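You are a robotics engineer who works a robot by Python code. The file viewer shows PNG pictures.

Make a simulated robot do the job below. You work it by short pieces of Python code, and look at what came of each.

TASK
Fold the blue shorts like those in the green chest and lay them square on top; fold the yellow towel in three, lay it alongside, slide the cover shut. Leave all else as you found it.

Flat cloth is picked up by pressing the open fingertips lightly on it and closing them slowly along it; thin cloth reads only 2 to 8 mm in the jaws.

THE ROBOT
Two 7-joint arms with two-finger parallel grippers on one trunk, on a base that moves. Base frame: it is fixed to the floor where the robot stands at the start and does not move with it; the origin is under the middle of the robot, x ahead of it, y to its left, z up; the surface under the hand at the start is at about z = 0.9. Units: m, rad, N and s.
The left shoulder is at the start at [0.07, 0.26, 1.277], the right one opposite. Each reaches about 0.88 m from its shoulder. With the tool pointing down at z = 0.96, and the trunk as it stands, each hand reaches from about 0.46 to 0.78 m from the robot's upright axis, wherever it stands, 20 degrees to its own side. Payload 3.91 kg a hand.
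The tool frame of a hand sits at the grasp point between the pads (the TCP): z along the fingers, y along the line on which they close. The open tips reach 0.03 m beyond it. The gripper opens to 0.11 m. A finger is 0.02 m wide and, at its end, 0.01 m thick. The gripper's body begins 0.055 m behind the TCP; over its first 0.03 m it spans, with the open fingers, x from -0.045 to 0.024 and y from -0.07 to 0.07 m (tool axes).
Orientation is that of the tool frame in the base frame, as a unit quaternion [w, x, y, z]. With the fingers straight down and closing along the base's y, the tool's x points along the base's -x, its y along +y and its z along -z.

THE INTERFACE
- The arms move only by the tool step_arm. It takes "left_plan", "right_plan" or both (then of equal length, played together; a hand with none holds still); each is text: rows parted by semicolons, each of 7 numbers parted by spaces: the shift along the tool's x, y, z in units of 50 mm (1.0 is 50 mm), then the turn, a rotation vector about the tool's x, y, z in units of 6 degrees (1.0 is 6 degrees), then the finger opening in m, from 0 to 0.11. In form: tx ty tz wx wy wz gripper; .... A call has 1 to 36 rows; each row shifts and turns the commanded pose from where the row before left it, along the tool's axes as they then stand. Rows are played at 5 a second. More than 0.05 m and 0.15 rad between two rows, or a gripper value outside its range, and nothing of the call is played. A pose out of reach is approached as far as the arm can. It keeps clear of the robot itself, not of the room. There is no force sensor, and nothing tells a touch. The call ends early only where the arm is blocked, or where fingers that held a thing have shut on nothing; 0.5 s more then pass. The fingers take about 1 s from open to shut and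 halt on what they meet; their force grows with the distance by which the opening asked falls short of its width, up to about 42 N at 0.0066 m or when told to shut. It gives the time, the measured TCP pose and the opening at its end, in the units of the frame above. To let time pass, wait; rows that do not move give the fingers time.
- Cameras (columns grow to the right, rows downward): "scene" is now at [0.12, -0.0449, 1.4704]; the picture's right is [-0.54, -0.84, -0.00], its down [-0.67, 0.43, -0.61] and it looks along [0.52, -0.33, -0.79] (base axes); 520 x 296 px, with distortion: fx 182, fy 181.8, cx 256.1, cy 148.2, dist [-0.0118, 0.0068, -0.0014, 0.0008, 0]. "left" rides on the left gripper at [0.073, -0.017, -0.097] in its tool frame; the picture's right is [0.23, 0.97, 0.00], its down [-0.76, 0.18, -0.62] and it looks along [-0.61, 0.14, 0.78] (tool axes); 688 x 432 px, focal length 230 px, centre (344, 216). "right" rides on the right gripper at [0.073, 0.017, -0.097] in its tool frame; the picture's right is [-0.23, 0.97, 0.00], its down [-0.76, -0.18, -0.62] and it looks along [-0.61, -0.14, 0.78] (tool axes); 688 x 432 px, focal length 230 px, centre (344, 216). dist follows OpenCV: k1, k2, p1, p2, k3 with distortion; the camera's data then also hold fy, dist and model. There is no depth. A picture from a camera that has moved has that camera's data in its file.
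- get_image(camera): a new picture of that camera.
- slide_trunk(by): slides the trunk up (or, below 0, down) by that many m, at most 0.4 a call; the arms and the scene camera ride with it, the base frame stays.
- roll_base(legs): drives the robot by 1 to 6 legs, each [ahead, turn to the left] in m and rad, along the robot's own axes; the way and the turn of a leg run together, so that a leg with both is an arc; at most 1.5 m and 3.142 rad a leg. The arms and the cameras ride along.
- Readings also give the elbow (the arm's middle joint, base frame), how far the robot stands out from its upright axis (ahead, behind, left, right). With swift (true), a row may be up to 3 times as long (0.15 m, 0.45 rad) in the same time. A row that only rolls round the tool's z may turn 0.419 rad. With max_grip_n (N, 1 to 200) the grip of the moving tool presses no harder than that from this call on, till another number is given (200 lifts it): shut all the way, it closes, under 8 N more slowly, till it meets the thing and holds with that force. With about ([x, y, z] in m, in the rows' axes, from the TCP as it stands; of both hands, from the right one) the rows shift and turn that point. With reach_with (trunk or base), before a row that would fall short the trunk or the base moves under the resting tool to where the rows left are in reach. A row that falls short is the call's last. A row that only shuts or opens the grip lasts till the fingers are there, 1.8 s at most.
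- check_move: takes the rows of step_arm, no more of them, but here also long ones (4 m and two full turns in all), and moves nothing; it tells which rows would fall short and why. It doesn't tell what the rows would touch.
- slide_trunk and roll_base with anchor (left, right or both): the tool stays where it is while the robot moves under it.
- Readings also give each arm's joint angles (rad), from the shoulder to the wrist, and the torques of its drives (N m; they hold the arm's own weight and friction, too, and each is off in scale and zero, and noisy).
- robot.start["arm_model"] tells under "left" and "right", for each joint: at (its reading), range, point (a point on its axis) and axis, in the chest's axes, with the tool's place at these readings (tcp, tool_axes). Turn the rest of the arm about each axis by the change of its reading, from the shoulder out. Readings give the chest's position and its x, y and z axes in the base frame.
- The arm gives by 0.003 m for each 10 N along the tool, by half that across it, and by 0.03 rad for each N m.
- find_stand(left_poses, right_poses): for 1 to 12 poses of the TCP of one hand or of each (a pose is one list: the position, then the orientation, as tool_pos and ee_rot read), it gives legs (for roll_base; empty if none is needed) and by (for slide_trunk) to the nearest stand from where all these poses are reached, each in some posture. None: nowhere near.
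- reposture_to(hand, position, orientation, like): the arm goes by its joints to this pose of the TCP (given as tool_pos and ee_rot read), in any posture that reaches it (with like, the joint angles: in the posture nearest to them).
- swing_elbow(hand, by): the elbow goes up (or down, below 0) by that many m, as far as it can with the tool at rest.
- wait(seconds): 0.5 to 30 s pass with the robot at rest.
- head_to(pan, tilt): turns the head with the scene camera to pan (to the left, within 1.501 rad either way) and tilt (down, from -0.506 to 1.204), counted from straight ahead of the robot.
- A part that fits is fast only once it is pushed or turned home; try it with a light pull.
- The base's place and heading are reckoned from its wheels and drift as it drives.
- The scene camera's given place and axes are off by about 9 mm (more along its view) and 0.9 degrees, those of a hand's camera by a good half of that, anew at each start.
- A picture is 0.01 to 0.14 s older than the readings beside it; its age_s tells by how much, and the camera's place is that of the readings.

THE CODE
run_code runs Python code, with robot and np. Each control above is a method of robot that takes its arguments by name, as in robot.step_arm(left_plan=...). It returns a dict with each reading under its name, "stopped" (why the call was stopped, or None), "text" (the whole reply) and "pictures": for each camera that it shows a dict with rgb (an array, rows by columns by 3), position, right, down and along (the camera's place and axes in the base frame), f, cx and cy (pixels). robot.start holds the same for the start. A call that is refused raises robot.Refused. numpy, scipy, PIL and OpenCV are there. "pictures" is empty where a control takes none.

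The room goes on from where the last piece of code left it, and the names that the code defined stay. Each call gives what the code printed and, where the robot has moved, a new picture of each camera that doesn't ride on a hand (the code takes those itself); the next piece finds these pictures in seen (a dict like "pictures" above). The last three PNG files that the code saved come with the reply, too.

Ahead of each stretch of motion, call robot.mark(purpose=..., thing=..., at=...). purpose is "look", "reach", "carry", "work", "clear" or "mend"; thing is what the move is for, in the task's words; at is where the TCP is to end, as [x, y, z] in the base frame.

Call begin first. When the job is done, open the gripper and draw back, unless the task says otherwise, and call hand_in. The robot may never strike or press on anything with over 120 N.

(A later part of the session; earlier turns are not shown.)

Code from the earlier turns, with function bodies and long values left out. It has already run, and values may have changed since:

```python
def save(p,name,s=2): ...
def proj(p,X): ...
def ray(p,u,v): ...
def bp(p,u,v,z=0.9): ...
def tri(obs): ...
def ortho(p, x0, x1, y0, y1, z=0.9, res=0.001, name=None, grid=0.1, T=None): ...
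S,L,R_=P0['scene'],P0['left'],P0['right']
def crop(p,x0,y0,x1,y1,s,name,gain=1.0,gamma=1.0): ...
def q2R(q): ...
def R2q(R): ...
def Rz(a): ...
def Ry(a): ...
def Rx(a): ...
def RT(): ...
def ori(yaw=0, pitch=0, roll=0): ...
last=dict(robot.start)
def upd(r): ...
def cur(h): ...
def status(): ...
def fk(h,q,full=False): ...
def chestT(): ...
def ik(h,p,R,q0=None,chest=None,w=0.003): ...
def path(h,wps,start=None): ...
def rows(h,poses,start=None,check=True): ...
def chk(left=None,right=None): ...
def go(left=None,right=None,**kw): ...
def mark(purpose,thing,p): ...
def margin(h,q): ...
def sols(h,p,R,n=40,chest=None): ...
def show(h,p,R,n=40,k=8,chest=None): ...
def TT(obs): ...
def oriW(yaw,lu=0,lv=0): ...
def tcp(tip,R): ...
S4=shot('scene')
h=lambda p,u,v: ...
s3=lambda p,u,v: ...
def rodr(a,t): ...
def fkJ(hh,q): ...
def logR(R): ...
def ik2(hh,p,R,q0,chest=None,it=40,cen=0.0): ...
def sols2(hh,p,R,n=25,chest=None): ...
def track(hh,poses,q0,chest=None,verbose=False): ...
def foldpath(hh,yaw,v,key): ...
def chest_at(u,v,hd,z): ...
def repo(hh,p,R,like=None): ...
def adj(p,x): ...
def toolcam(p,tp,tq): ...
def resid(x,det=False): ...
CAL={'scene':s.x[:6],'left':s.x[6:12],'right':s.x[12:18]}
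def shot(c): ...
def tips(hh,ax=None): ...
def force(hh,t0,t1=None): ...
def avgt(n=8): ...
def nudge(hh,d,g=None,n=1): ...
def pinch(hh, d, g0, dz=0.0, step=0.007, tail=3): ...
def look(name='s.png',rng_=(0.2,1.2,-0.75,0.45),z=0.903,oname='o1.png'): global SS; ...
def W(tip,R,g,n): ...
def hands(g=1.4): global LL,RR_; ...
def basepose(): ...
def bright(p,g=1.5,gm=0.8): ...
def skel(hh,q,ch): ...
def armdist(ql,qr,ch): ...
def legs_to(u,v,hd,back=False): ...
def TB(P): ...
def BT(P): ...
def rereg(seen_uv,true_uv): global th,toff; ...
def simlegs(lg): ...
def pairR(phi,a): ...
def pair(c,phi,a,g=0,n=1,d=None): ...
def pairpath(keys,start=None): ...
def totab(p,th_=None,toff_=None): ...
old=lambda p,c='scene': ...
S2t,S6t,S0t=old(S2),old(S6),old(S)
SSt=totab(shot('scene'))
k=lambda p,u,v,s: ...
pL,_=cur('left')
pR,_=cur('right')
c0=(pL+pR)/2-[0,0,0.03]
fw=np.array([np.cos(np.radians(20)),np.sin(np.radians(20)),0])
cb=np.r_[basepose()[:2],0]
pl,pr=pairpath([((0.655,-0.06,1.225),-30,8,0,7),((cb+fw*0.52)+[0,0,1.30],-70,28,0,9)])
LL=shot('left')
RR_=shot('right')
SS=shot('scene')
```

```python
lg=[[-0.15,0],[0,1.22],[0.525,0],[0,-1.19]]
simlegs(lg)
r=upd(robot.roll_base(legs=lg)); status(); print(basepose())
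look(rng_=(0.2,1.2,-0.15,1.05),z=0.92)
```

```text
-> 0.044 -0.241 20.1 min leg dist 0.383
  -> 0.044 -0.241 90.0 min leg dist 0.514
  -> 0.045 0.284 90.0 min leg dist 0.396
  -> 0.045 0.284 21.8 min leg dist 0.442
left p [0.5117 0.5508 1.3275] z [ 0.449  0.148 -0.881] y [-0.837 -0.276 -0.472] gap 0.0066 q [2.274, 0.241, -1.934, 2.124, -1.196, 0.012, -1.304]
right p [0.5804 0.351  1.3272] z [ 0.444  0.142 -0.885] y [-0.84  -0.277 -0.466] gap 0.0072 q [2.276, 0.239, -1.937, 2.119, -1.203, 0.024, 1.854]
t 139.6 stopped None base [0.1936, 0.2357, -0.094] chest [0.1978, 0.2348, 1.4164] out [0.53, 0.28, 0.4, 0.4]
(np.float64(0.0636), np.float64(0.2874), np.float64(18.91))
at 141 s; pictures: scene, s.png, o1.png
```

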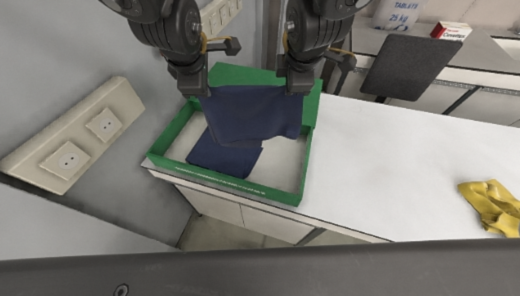

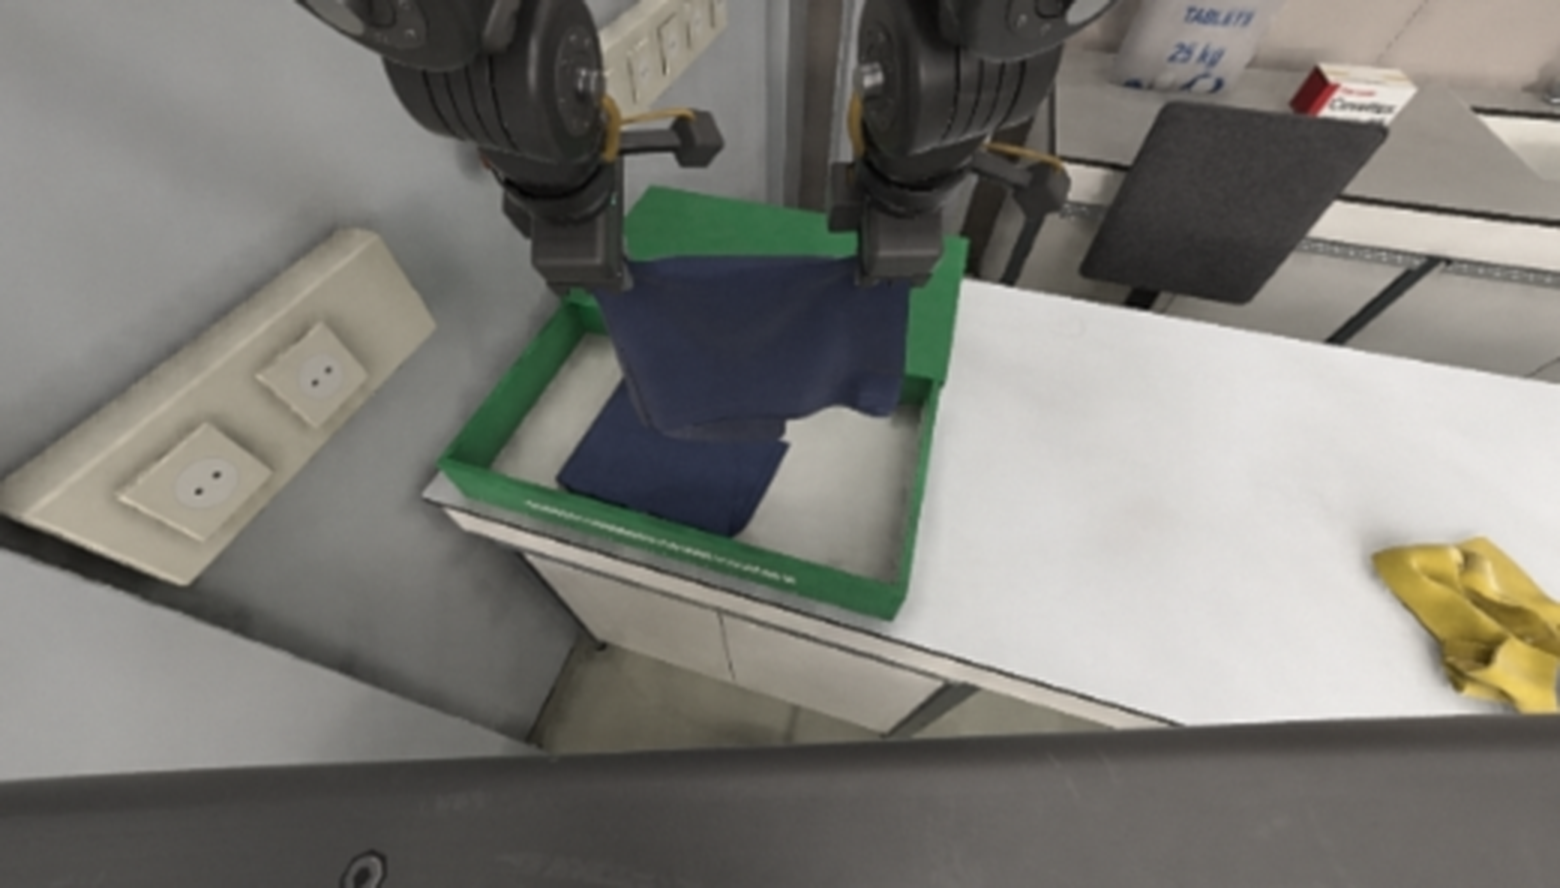

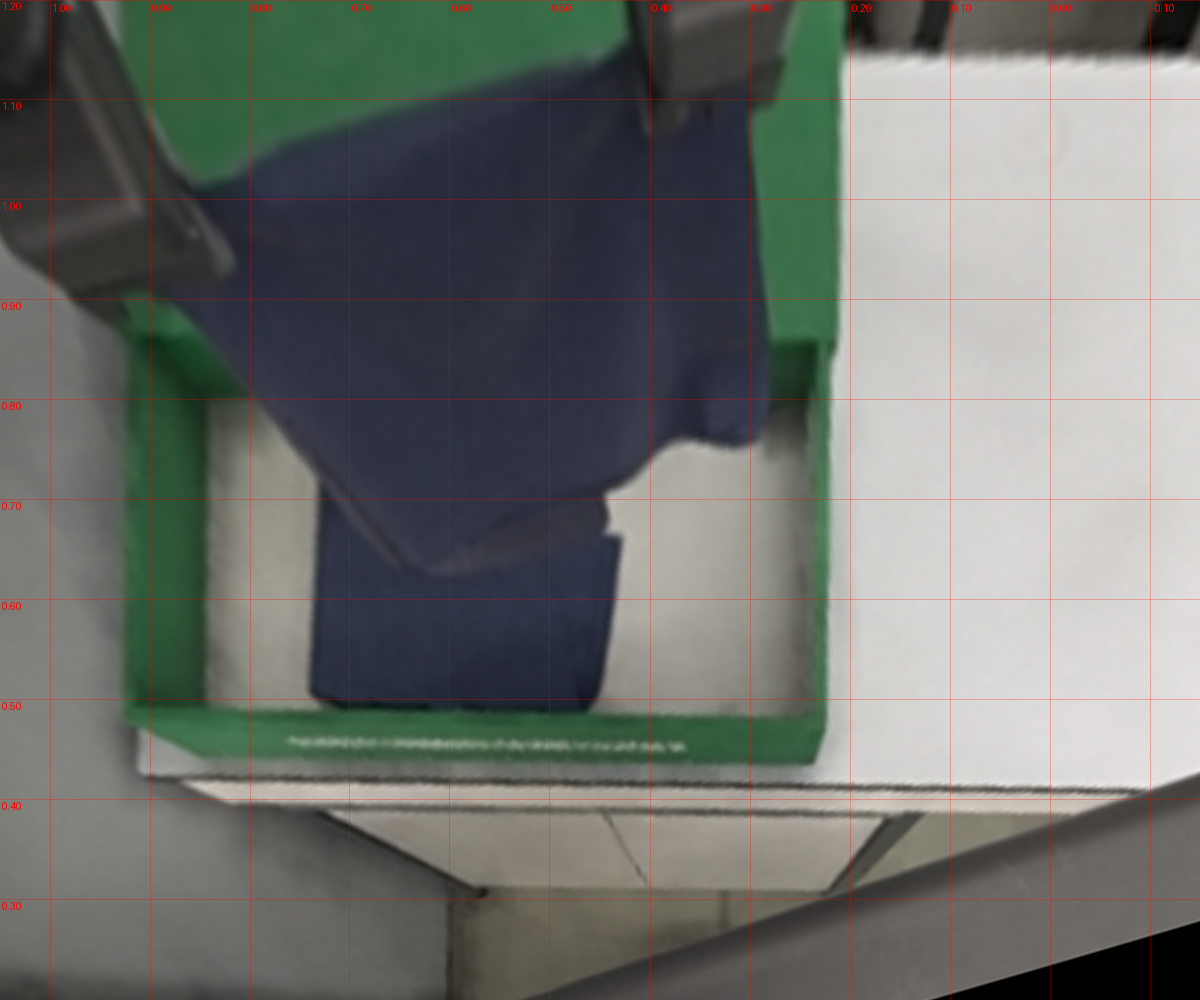

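```python
L0t=old(L,'left')
print('pillar foot',bp(*h(L0t,997,268),0),'wall foot',bp(*h(L0t,1018,290),0),bp(*h(L0t,915,368),0))
# vertical edge seen now
SSt=totab(SS)
for u,v in[(5,552),(300,665),(540,752)]:
    print(SSt['position'].round(3),(ray(*s3(SSt,u,v))).round(3),np.degrees(np.arctan2(*ray(*s3(SSt,u,v))[[1,0]])))
for u,v in[(1010,275),(1370,510)]:
    d=ray(*h(L0t,u,v)); print(L0t['position'].round(3),np.degrees(np.arctan2(d[1],d[0])))
seen_=[bp(*s3(SSt,893,620),0.902)[:2],bp(*s3(SSt,897,586),0.988)[:2],bp(*s3(SSt,556,480),0.926)[:2],bp(*s3(SSt,790,442),0.913)[:2],bp(*s3(SSt,438,466),0.988)[:2]]
print(np.round(seen_,4)); print(bp(*k(S2t,513,602,5),0.988))
LL=shot('left'); save(LL,'l.png',2); crop(SS,130,60,330,220,7,'s.png',1.4,0.8)
```

```text
pillar foot [0.16866738 0.90405426 0.        ] wall foot [0.16806701 0.99668783 0.        ] [0.45936573 0.97771201 0.        ]
[0.185 0.324 1.595] [ 0.017  1.46  -0.932] 89.34785928467129
[0.185 0.324 1.595] [ 0.002  0.9   -1.052] 89.86193881419845
[0.185 0.324 1.595] [ 0.001  0.438 -1.144] 89.82656557431775
[0.304 0.08  1.119] 99.49974947381065
[0.304 0.08  1.119] 99.3937571210026
[[0.4447 0.2328]
 [0.4533 0.2457]
 [0.5017 0.7343]
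 [0.6716 0.4293]
 [0.4475 0.8588]]
[0.4256539  0.86717094 0.988     ]
at 141 s; pictures: l.png, s.png
```

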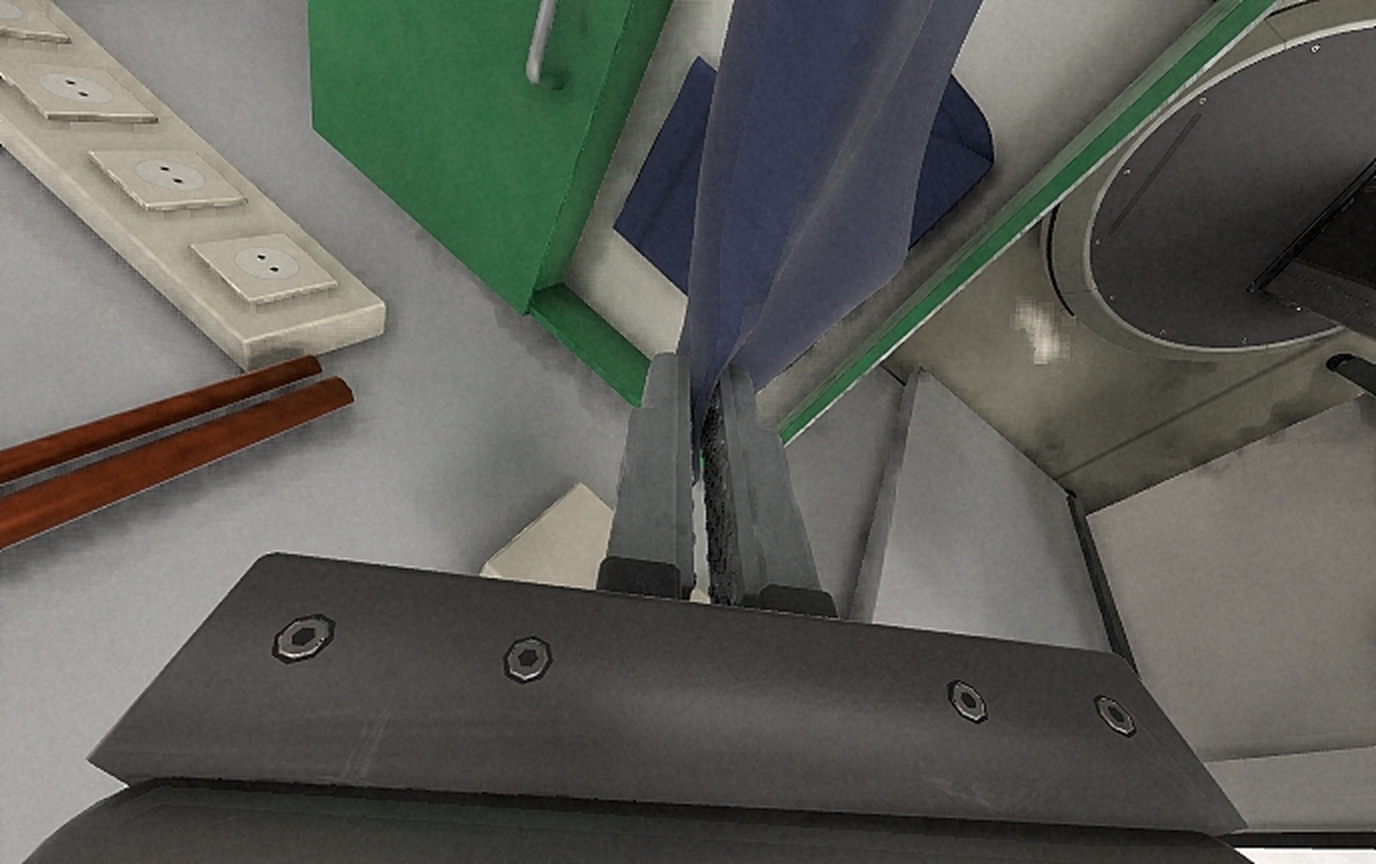

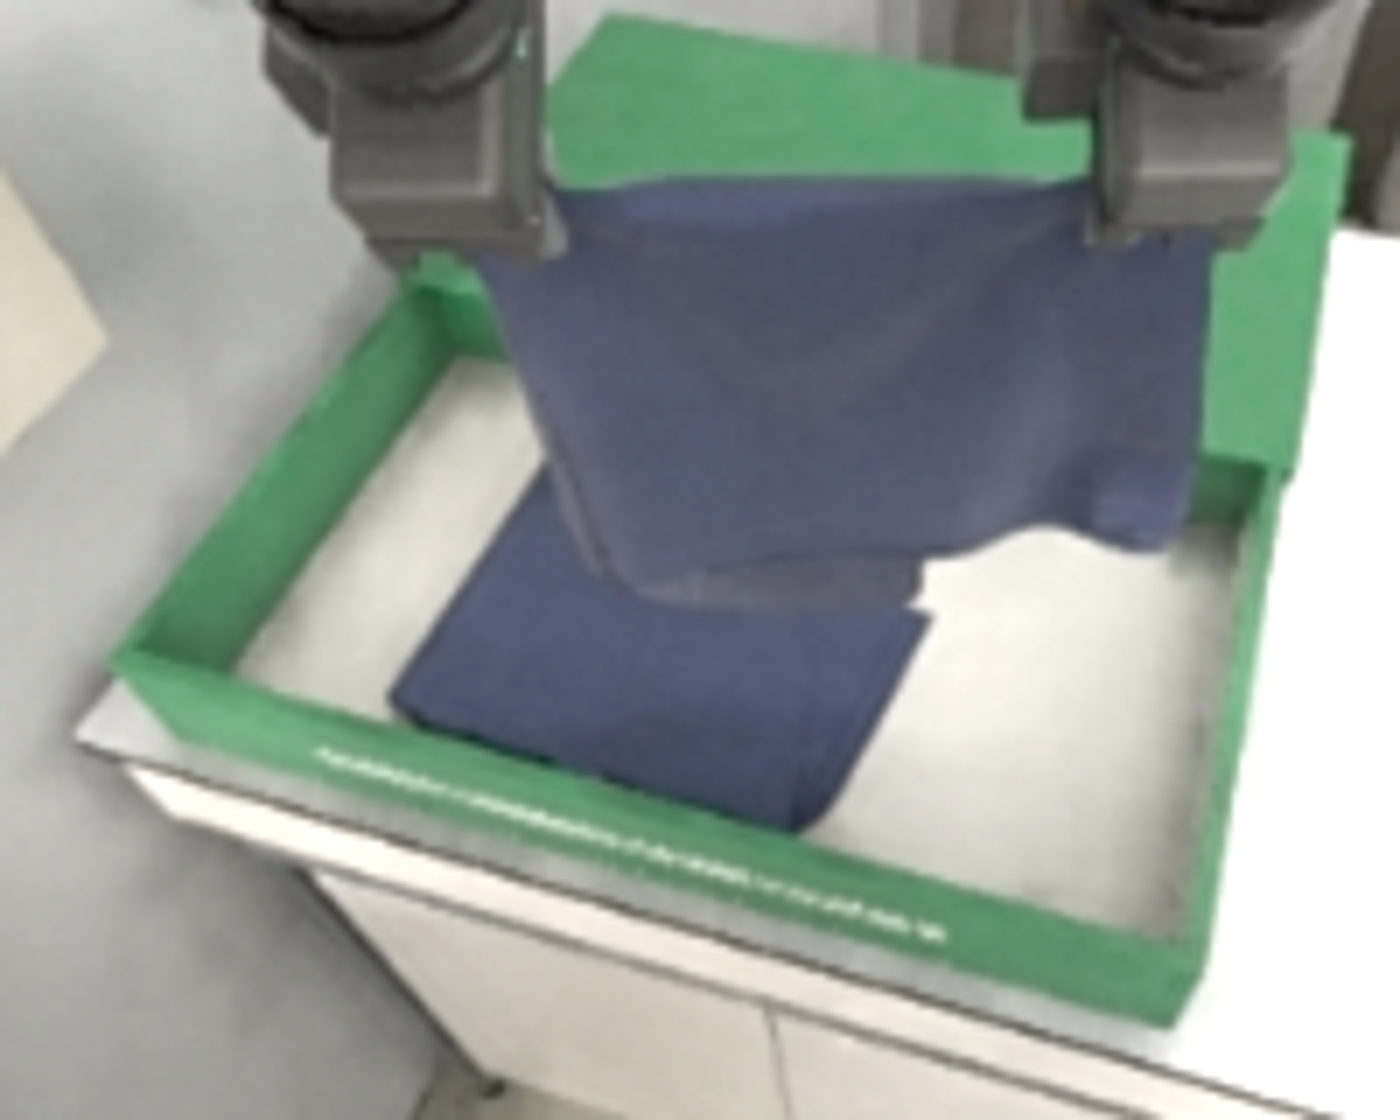

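```python
Lt=totab(LL)
seen_=[bp(*h(Lt,698,57),0.9257)[:2],bp(*h(Lt,614,228),0.9227)[:2],bp(*h(Lt,994,161),0.921)[:2]]+seen_
true_=[(0.7294,0.5435),(0.7387,0.7327),(0.4679,0.4684),(0.4236,0.2355),(0.4345,0.2475),(0.4781,0.7326),(0.6479,0.4324),(0.4257,0.8672)]
print(np.round(np.array(seen_)-np.array(true_),4))
rereg(seen_,true_); status()
Lt=totab(LL)
print('cover corner',bp(*h(Lt,527,313),0.992),bp(*h(Lt,656,2),0.992),'back floor',bp(*h(Lt,562,282),0.91))
VC=0.596
pl,pr=pairpath([((0.64,0.54,1.30),-84,32,0,4),((0.725,VC,1.26),-91.5,36,0,5),((0.728,VC,1.20),-91.5,36,0,3)])
pl2,pr2=pairpath([((0.715,VC,1.16),-91.5,36,0,2),((0.61,VC,1.06),-91.5,32,0,4),((0.49,VC,0.955),-91.5,22,0,5)],start=(pl[-1],pr[-1]))
chk(left=pl+pl2,right=pr+pr2)
a=track('left',pl+pl2,last['left_joint angles']); print(np.array([x[3] for x in a])[::3].round(2))
```

```text
[[ 0.0269 -0.0005]
 [ 0.0281 -0.0003]
 [ 0.0243 -0.0013]
 [ 0.0211 -0.0027]
 [ 0.0188 -0.0018]
 [ 0.0236  0.0017]
 [ 0.0237 -0.0031]
 [ 0.0218 -0.0084]]
dth -0.15584288196772325
resid [[-0.0039, -0.0005], [-0.0046, -0.0004], [-0.0011, -0.0001], [0.0019, 0.0002], [0.0037, -0.0016], [-0.001, -0.0035], [-0.0001, 0.0009], [0.0051, 0.005]] (np.float64(0.0407), np.float64(0.2881), np.float64(19.07))
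left p [0.4881 0.5527 1.3275] z [ 0.448  0.149 -0.881] y [-0.836 -0.279 -0.472] gap 0.0066 q [2.274, 0.241, -1.934, 2.124, -1.196, 0.012, -1.304]
right p [0.5573 0.3531 1.3272] z [ 0.444  0.143 -0.885] y [-0.839 -0.28  -0.466] gap 0.0072 q [2.276, 0.239, -1.937, 2.119, -1.203, 0.024, 1.854]
t 139.6 stopped None base [0.1936, 0.2357, -0.094] chest [0.1978, 0.2348, 1.4164] out [0.53, 0.28, 0.4, 0.4]
cover corner [0.76927146 0.8695051  0.992     ] [0.75072167 0.52600237 0.992     ] back floor [0.78819329 0.85761491 0.91      ]
every row is in reach
[[0.28 0.73 1.64]
 [0.29 0.76 1.6 ]
 [0.31 0.76 1.56]
 [0.33 0.76 1.52]
 [0.33 0.77 1.48]
 [0.31 0.8  1.45]
 [0.28 0.84 1.41]
 [0.26 0.85 1.37]]
at 141 s; pictures: scene
```

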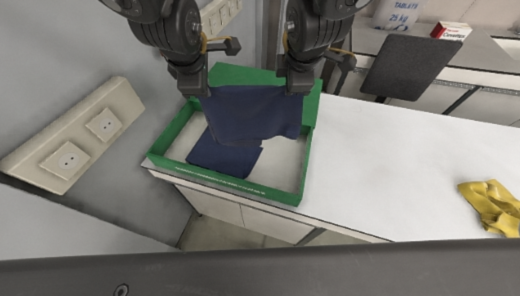

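```python
pl,pr=pairpath([((0.63,0.54,1.30),-84,32,0,4),((0.705,VC,1.265),-91.5,35,0,4),((0.71,VC,1.205),-91.5,35,0,4)])
mark("carry","blue shorts, onto the model in the chest",(0.48,0.49,0.98))
r=go(left=pl,right=pr); print(last['left_elbow'],BT(np.array(last['left_elbow'])))
SS=shot('scene'); SSt=totab(SS); crop(SS,130,40,330,220,6,'s.png',1.5,0.8); LL=shot('left');RR_=shot('right'); crop(LL,0,0,688,330,2,'l.png',1.4,0.8); crop(RR_,0,0,688,330,2,'r.png',1.7,0.8)
```

```text
left at [0.696  0.7031 1.2299] err [0.0004 0.0001 0.0003] rot err 0.1 gap 0.0066 q [1.88, 0.346, -2.142, 1.265, -0.702, 0.052, -2.47]
right at [0.6902 0.4901 1.2293] err [ 0.0002  0.0002 -0.0003] rot err 0.3 gap 0.0072 q [1.937, -0.216, -2.185, 1.176, -1.169, -0.01, 1.761]
t 144.9 stopped None chest z 1.4155
[0.652, 0.557, 1.5099] [0.32502696 0.77034649 1.5099    ]
at 148 s; pictures: scene, s.png, l.png, r.png
```

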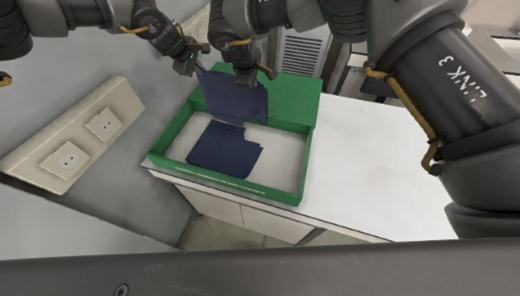

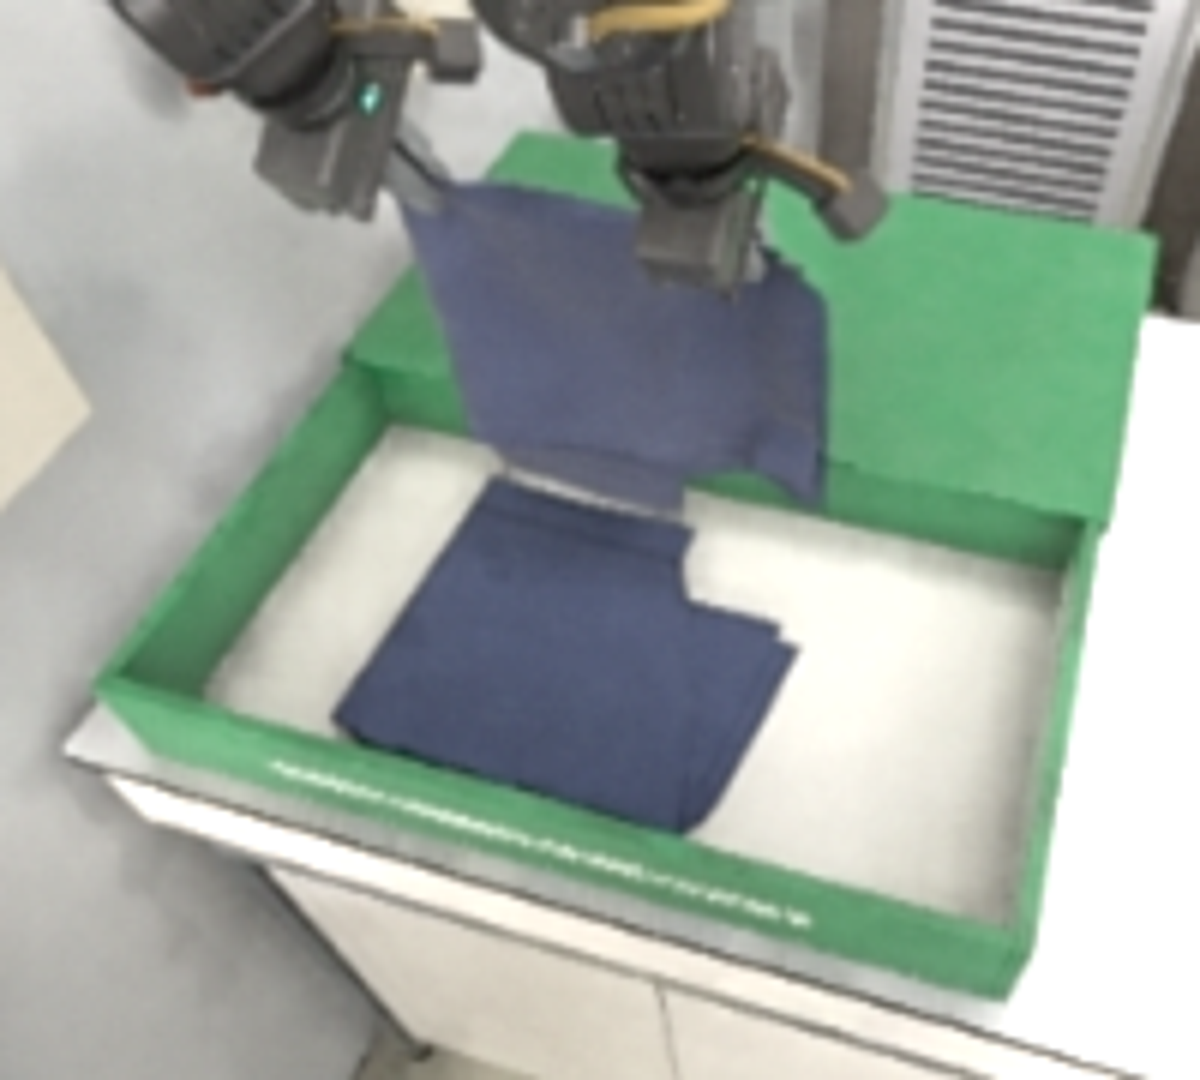

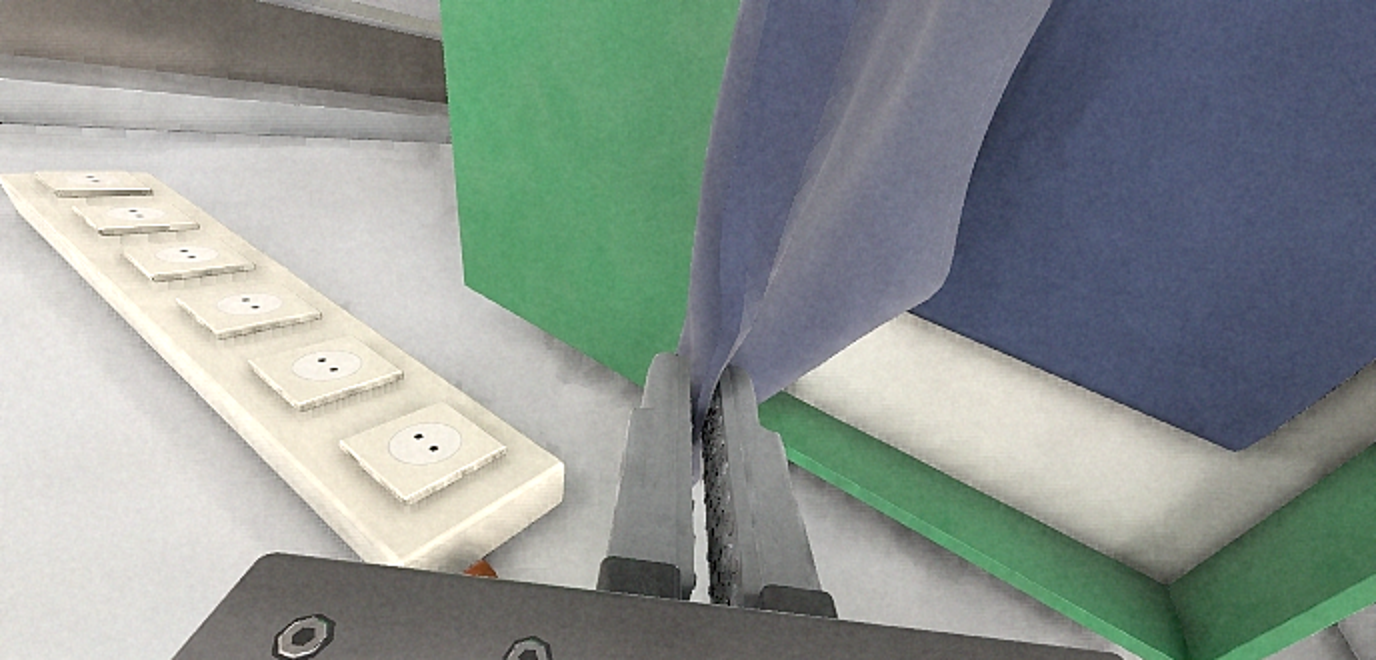

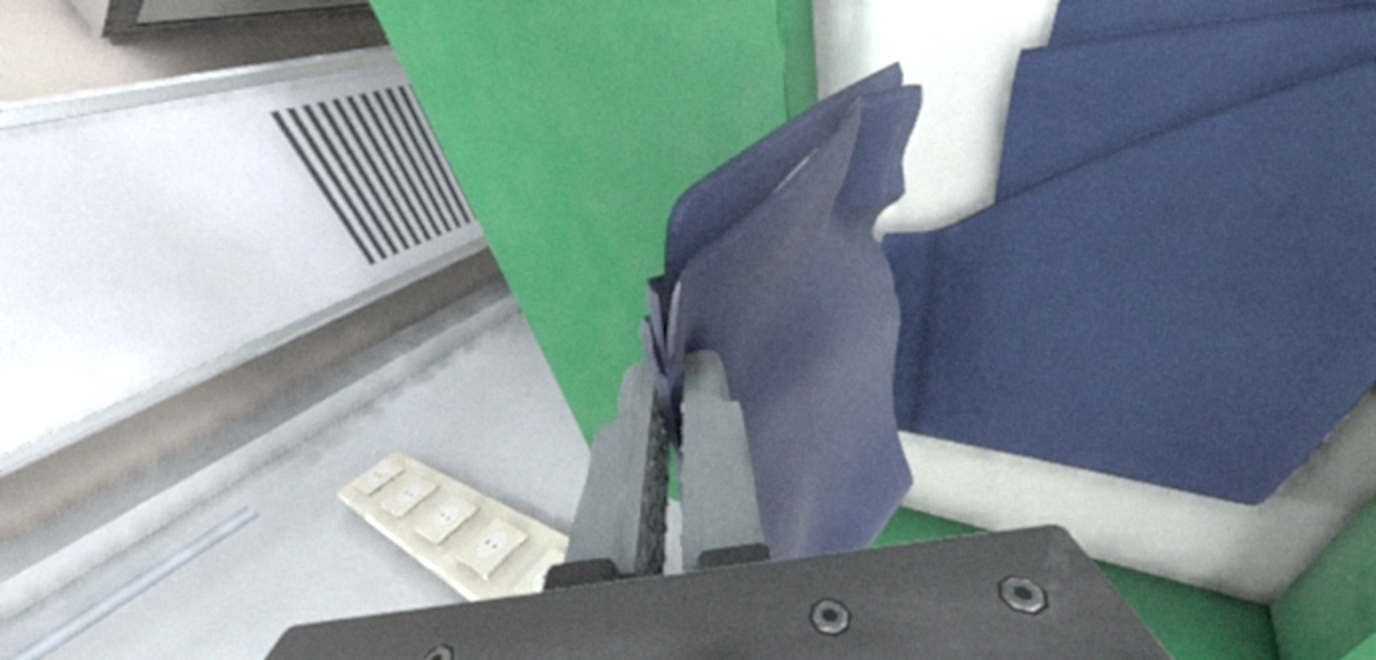

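```python
pl,pr=pairpath([((0.724,VC,1.185),-91.5,35,0,3),((0.712,VC,1.158),-91.5,35,0,2),((0.60,VC,1.05),-91.5,33,0,8)])
r=go(left=pl,right=pr); print(BT(np.array(last['left_elbow'])))
def chestlook():
    global SS,SSt,LL,RR_
    SS=shot('scene'); SSt=totab(SS); crop(SS,130,60,330,220,6,'s.png',1.5,0.8); LL=shot('left');RR_=shot('right'); crop(LL,0,0,688,330,2,'l.png',1.4,0.8); crop(RR_,0,0,688,330,2,'r.png',1.7,0.8)
chestlook()
```

```text
left at [0.5868 0.7024 1.0744] err [ 0.0004 -0.0006 -0.0008] rot err 0.3 gap 0.0066 q [1.67, 0.534, -2.215, 1.632, -0.524, -0.323, -2.482]
right at [0.581  0.4892 1.0748] err [ 0.0001 -0.0007 -0.0004] rot err 0.3 gap 0.0072 q [1.642, -0.284, -2.147, 1.358, -1.264, -0.328, 2.053]
t 150.7 stopped None chest z 1.4165
[0.28918242 0.82984581 1.432     ]
at 151 s; pictures: scene, s.png, l.png, r.png
```

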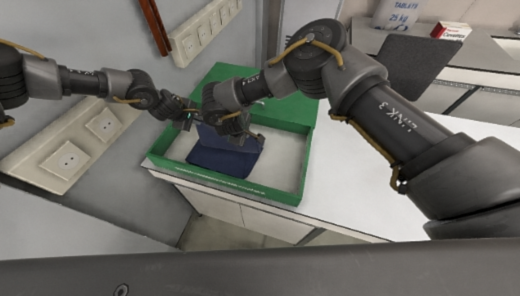

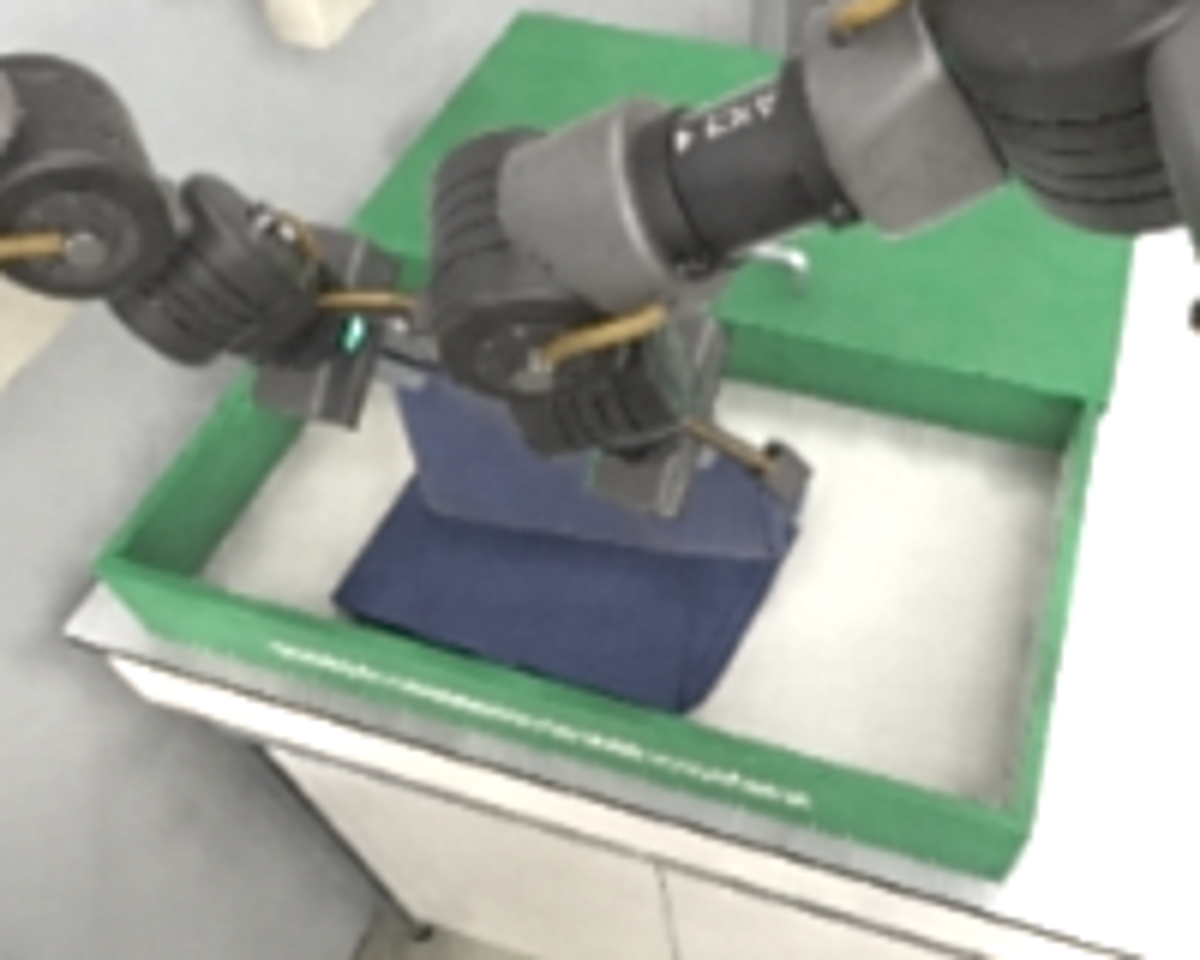

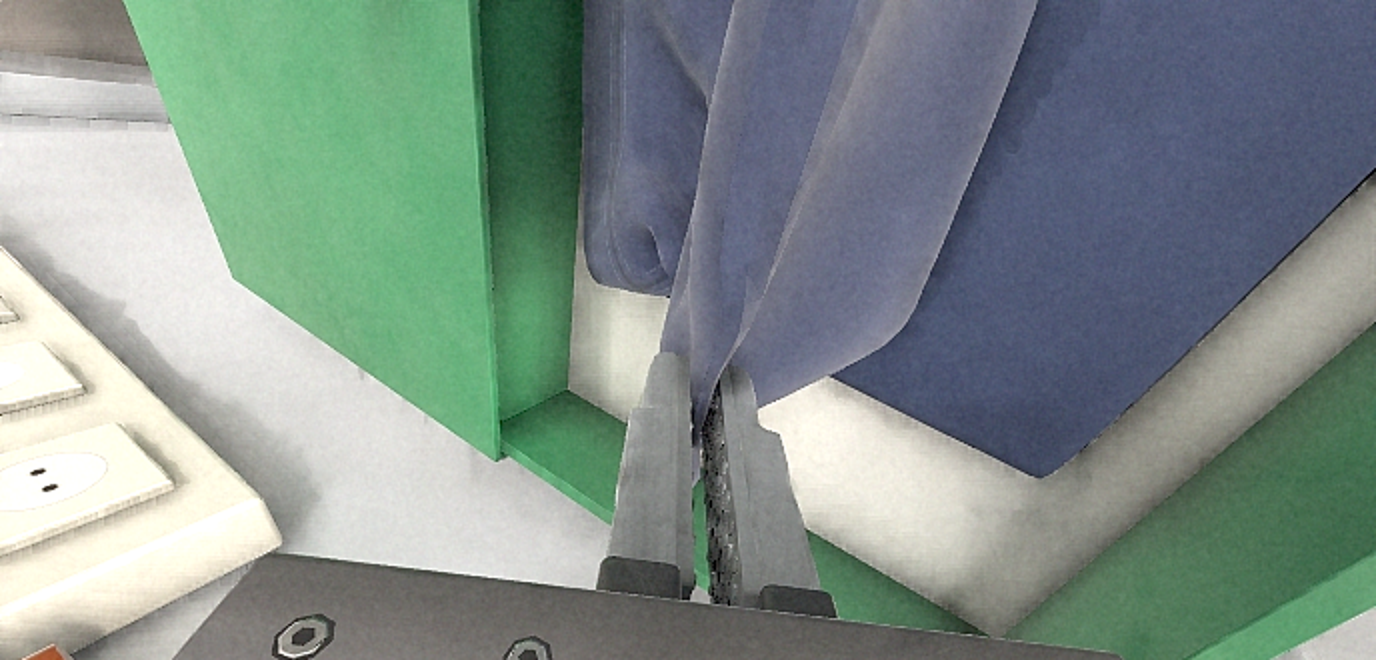

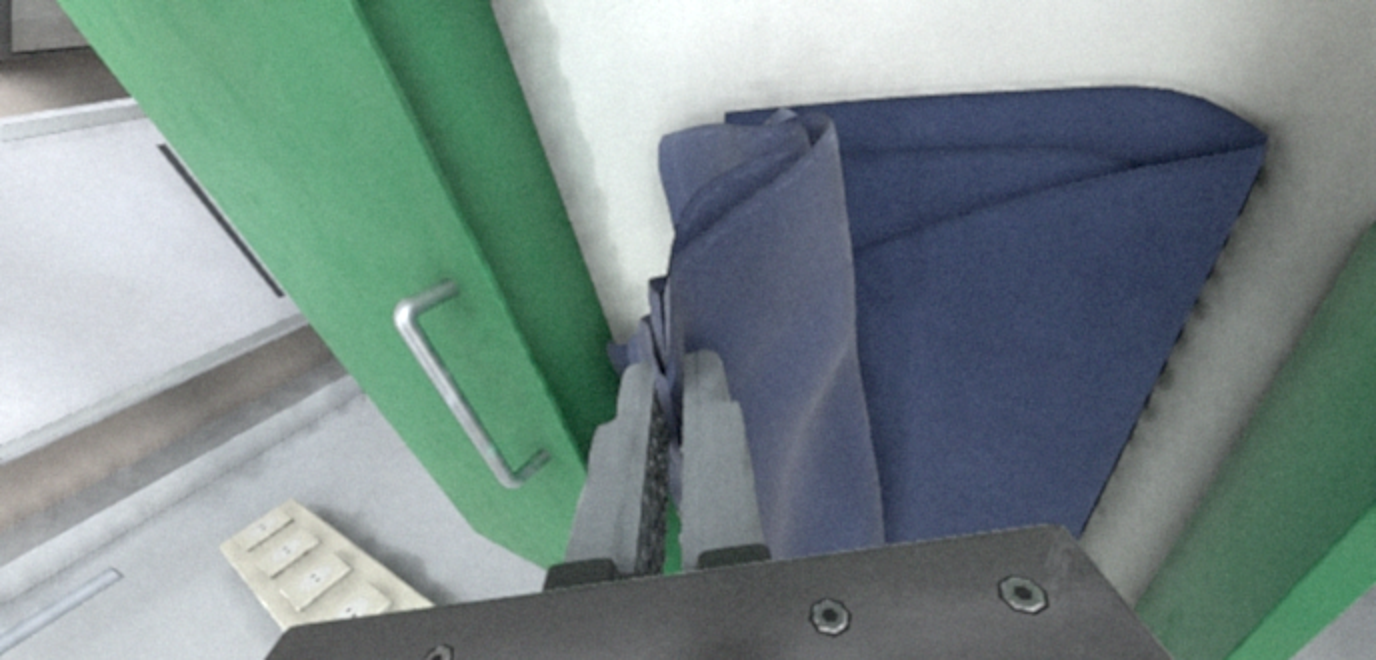

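```python
pl,pr=pairpath([((0.53,VC,0.99),-91.5,30,0,5),((0.497,VC,0.962),-91.5,28,0,4)])
chk(left=pl,right=pr)
r=go(left=pl,right=pr); print(BT(np.array(last['left_elbow'])))
chestlook()
```

```text
every row is in reach
left at [0.4858 0.7026 0.9894] err [ 0.0001 -0.0003  0.0009] rot err 0.4 gap 0.0066 q [1.506, 0.653, -2.236, 1.801, -0.482, -0.508, -2.546]
right at [0.48   0.4902 0.989 ] err [-0.0001  0.0003  0.0005] rot err 0.3 gap 0.0069 q [1.456, -0.387, -2.189, 1.395, -1.279, -0.408, 2.239]
t 153.1 stopped None chest z 1.4164
[0.25309438 0.85847539 1.377     ]
at 153 s; pictures: scene, s.png, l.png, r.png
```

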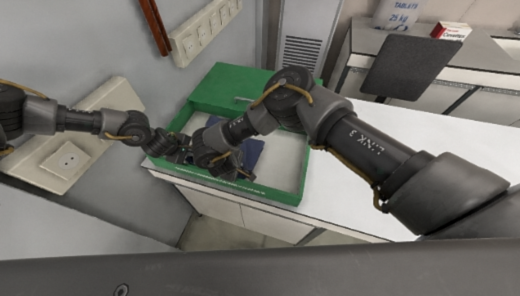

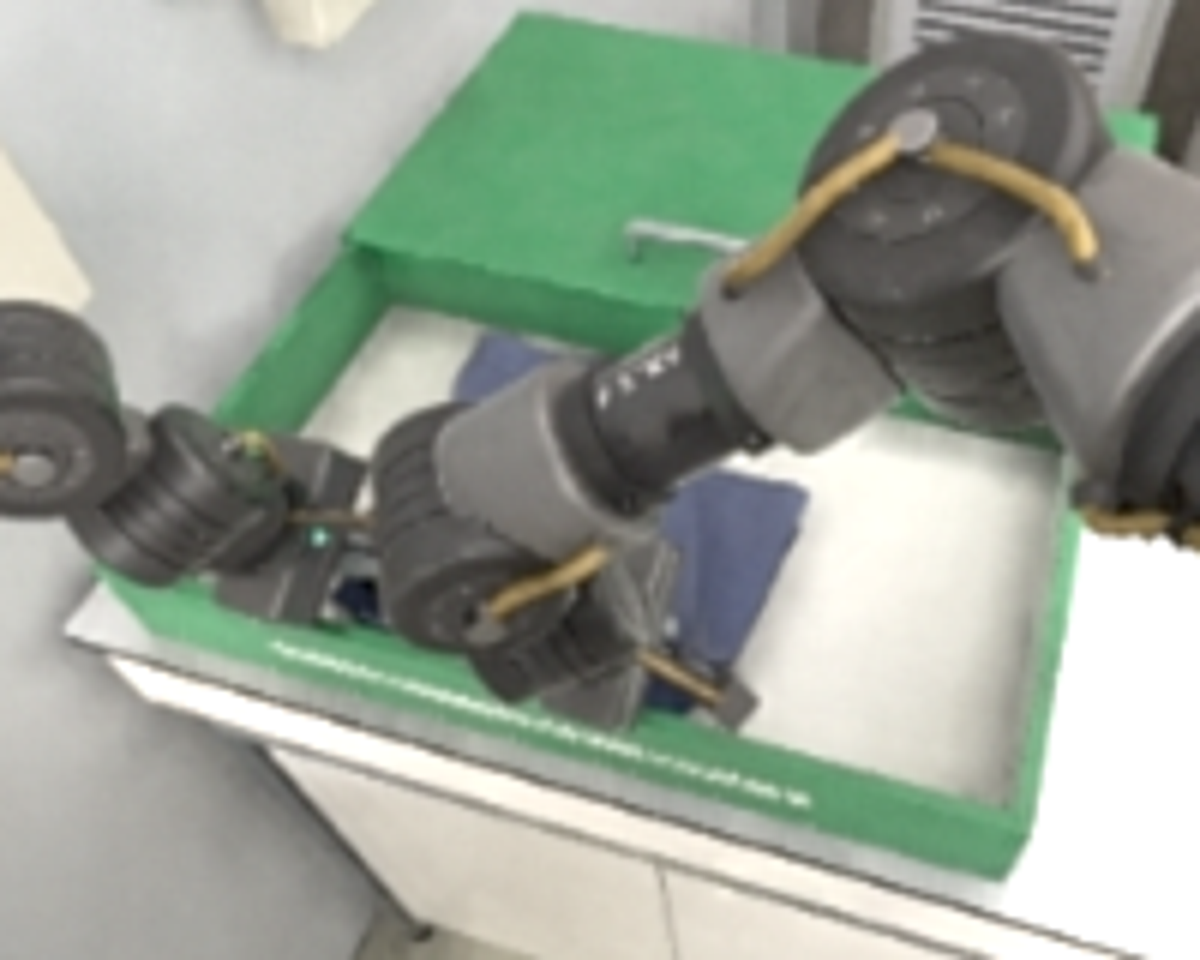

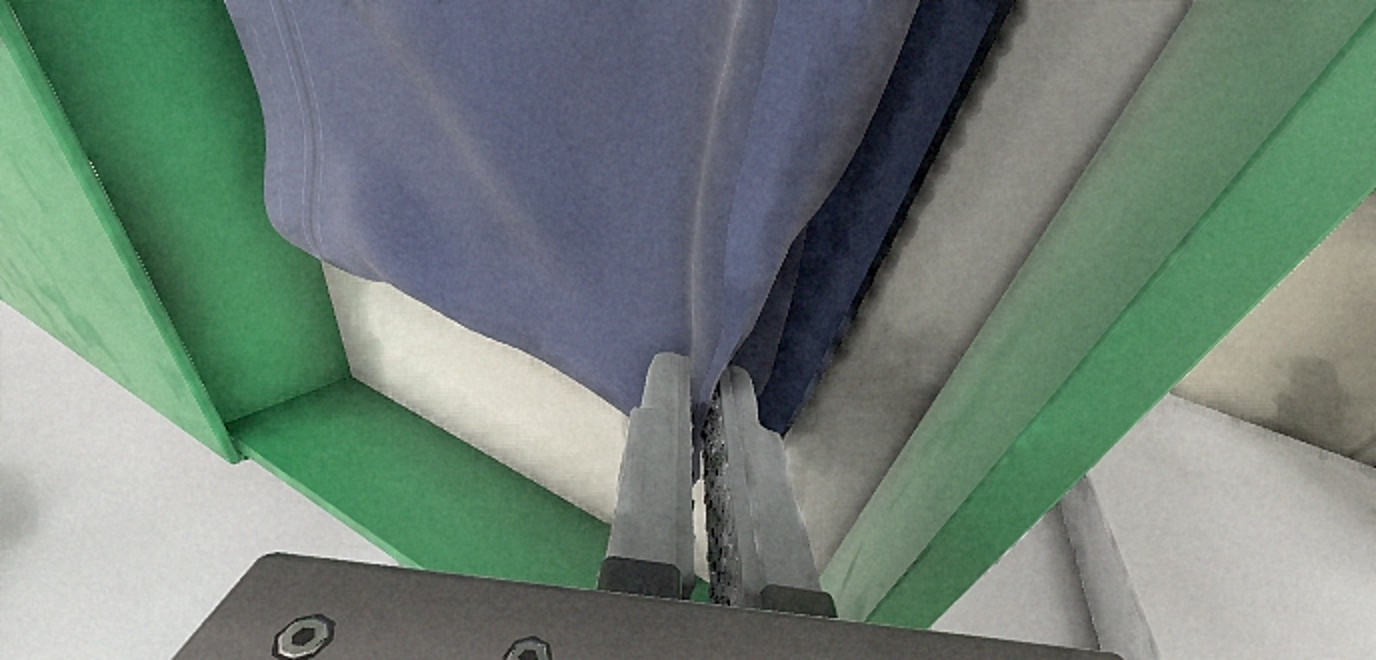

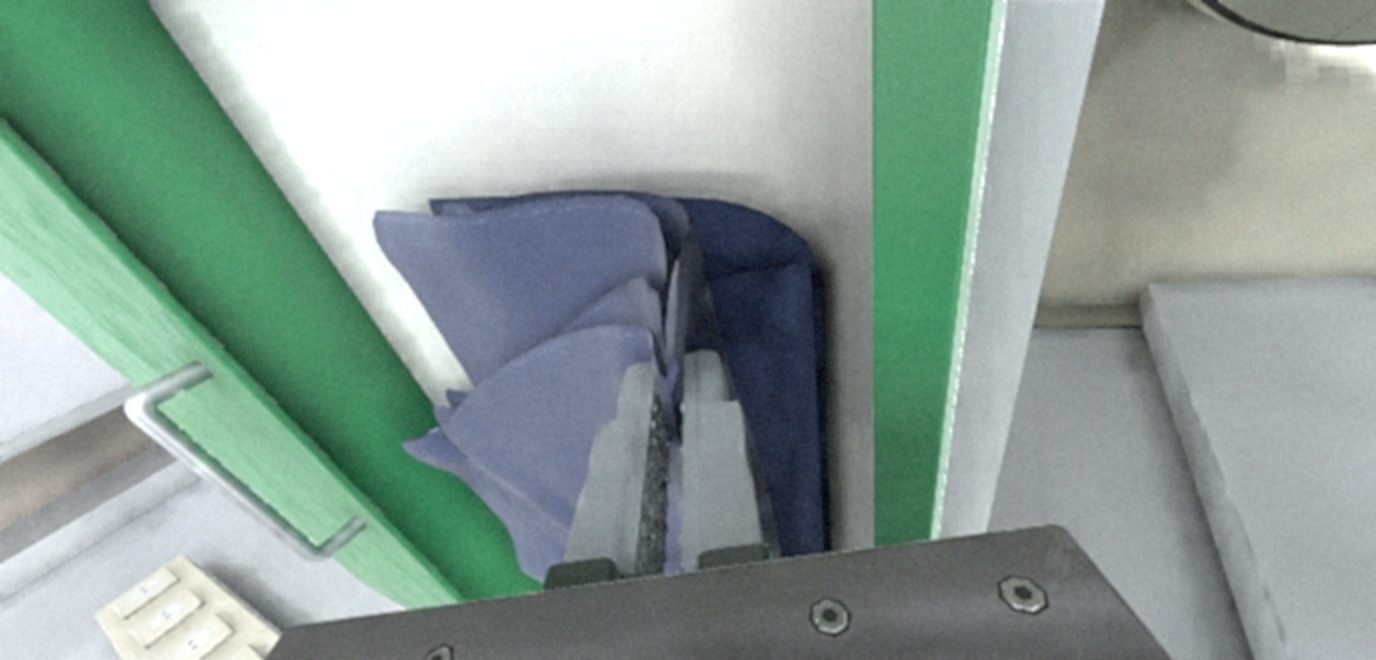

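```python
Lt,Rt=totab(LL),totab(RR_)
sc=lambda u,v,x0=130,y0=60,s=6:(SSt,x0+(u+.5)/s-.5,y0+(v+.5)/s-.5)
print('hem corner',tri([h(Rt,376,213),sc(808,490)]))
print('model hem',bp(*h(Rt,430,201),0.913),'model foldR',bp(*h(Rt,812,262),0.921))
print('waist L',tri([h(Lt,275,228),sc(485,332)]))
print('front wall inner top',bp(*h(Rt,993,2),0.988),bp(*h(Lt,1370,10),0.988),'floor',bp(*h(Rt,873,2),0.908))
```

```text
hem corner (array([0.67818376, 0.43147594, 0.9182689 ]), [array([0.9, 2.3]), array([0.4, 0.2])])
model hem [0.63906564 0.43056674 0.913     ] model foldR [0.46296436 0.46949244 0.921     ]
waist L (array([0.74178663, 0.7311616 , 0.94772961]), [array([-0.1,  1. ]), array([0.2, 0.1])])
front wall inner top [0.42036886 0.41908735 0.988     ] [0.43191477 0.60889558 0.988     ] floor [0.44719547 0.41426641 0.908     ]
at 153 s; pictures: none, as the robot has not moved
```

```python
pl,pr=pairpath([((0.491,VC,0.954),-91.5,22,0,2),((0.489,VC,0.954),-91.5,21,0.026,2),((0.487,VC,0.958),-91.5,21,0.026,2),((0.478,VC,0.995),-91.5,20,0.026,3),((0.52,VC-0.02,1.10),-91.5,12,0.04,5)])
chk(left=pl,right=pr)
mark("clear","blue shorts",pr[-1][0])
r=go(left=pl,right=pr); print(BT(np.array(last['left_elbow'])))
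chestlook()
```

```text
every row is in reach
left at [0.5169 0.6822 1.1291] err [ 0.0004 -0.0005 -0.0002] rot err 0.1 gap 0.0396 q [1.806, 0.504, -2.086, 1.735, -1.007, -0.017, -2.288]
right at [0.512  0.4694 1.1291] err [ 0.001  -0.0002 -0.0002] rot err 0.6 gap 0.0399 q [1.794, -0.152, -1.997, 1.604, -1.216, 0.019, 2.096]
t 157.0 stopped None chest z 1.4163
[0.29323944 0.81850823 1.482     ]
at 157 s; pictures: scene, s.png, l.png, r.png
```

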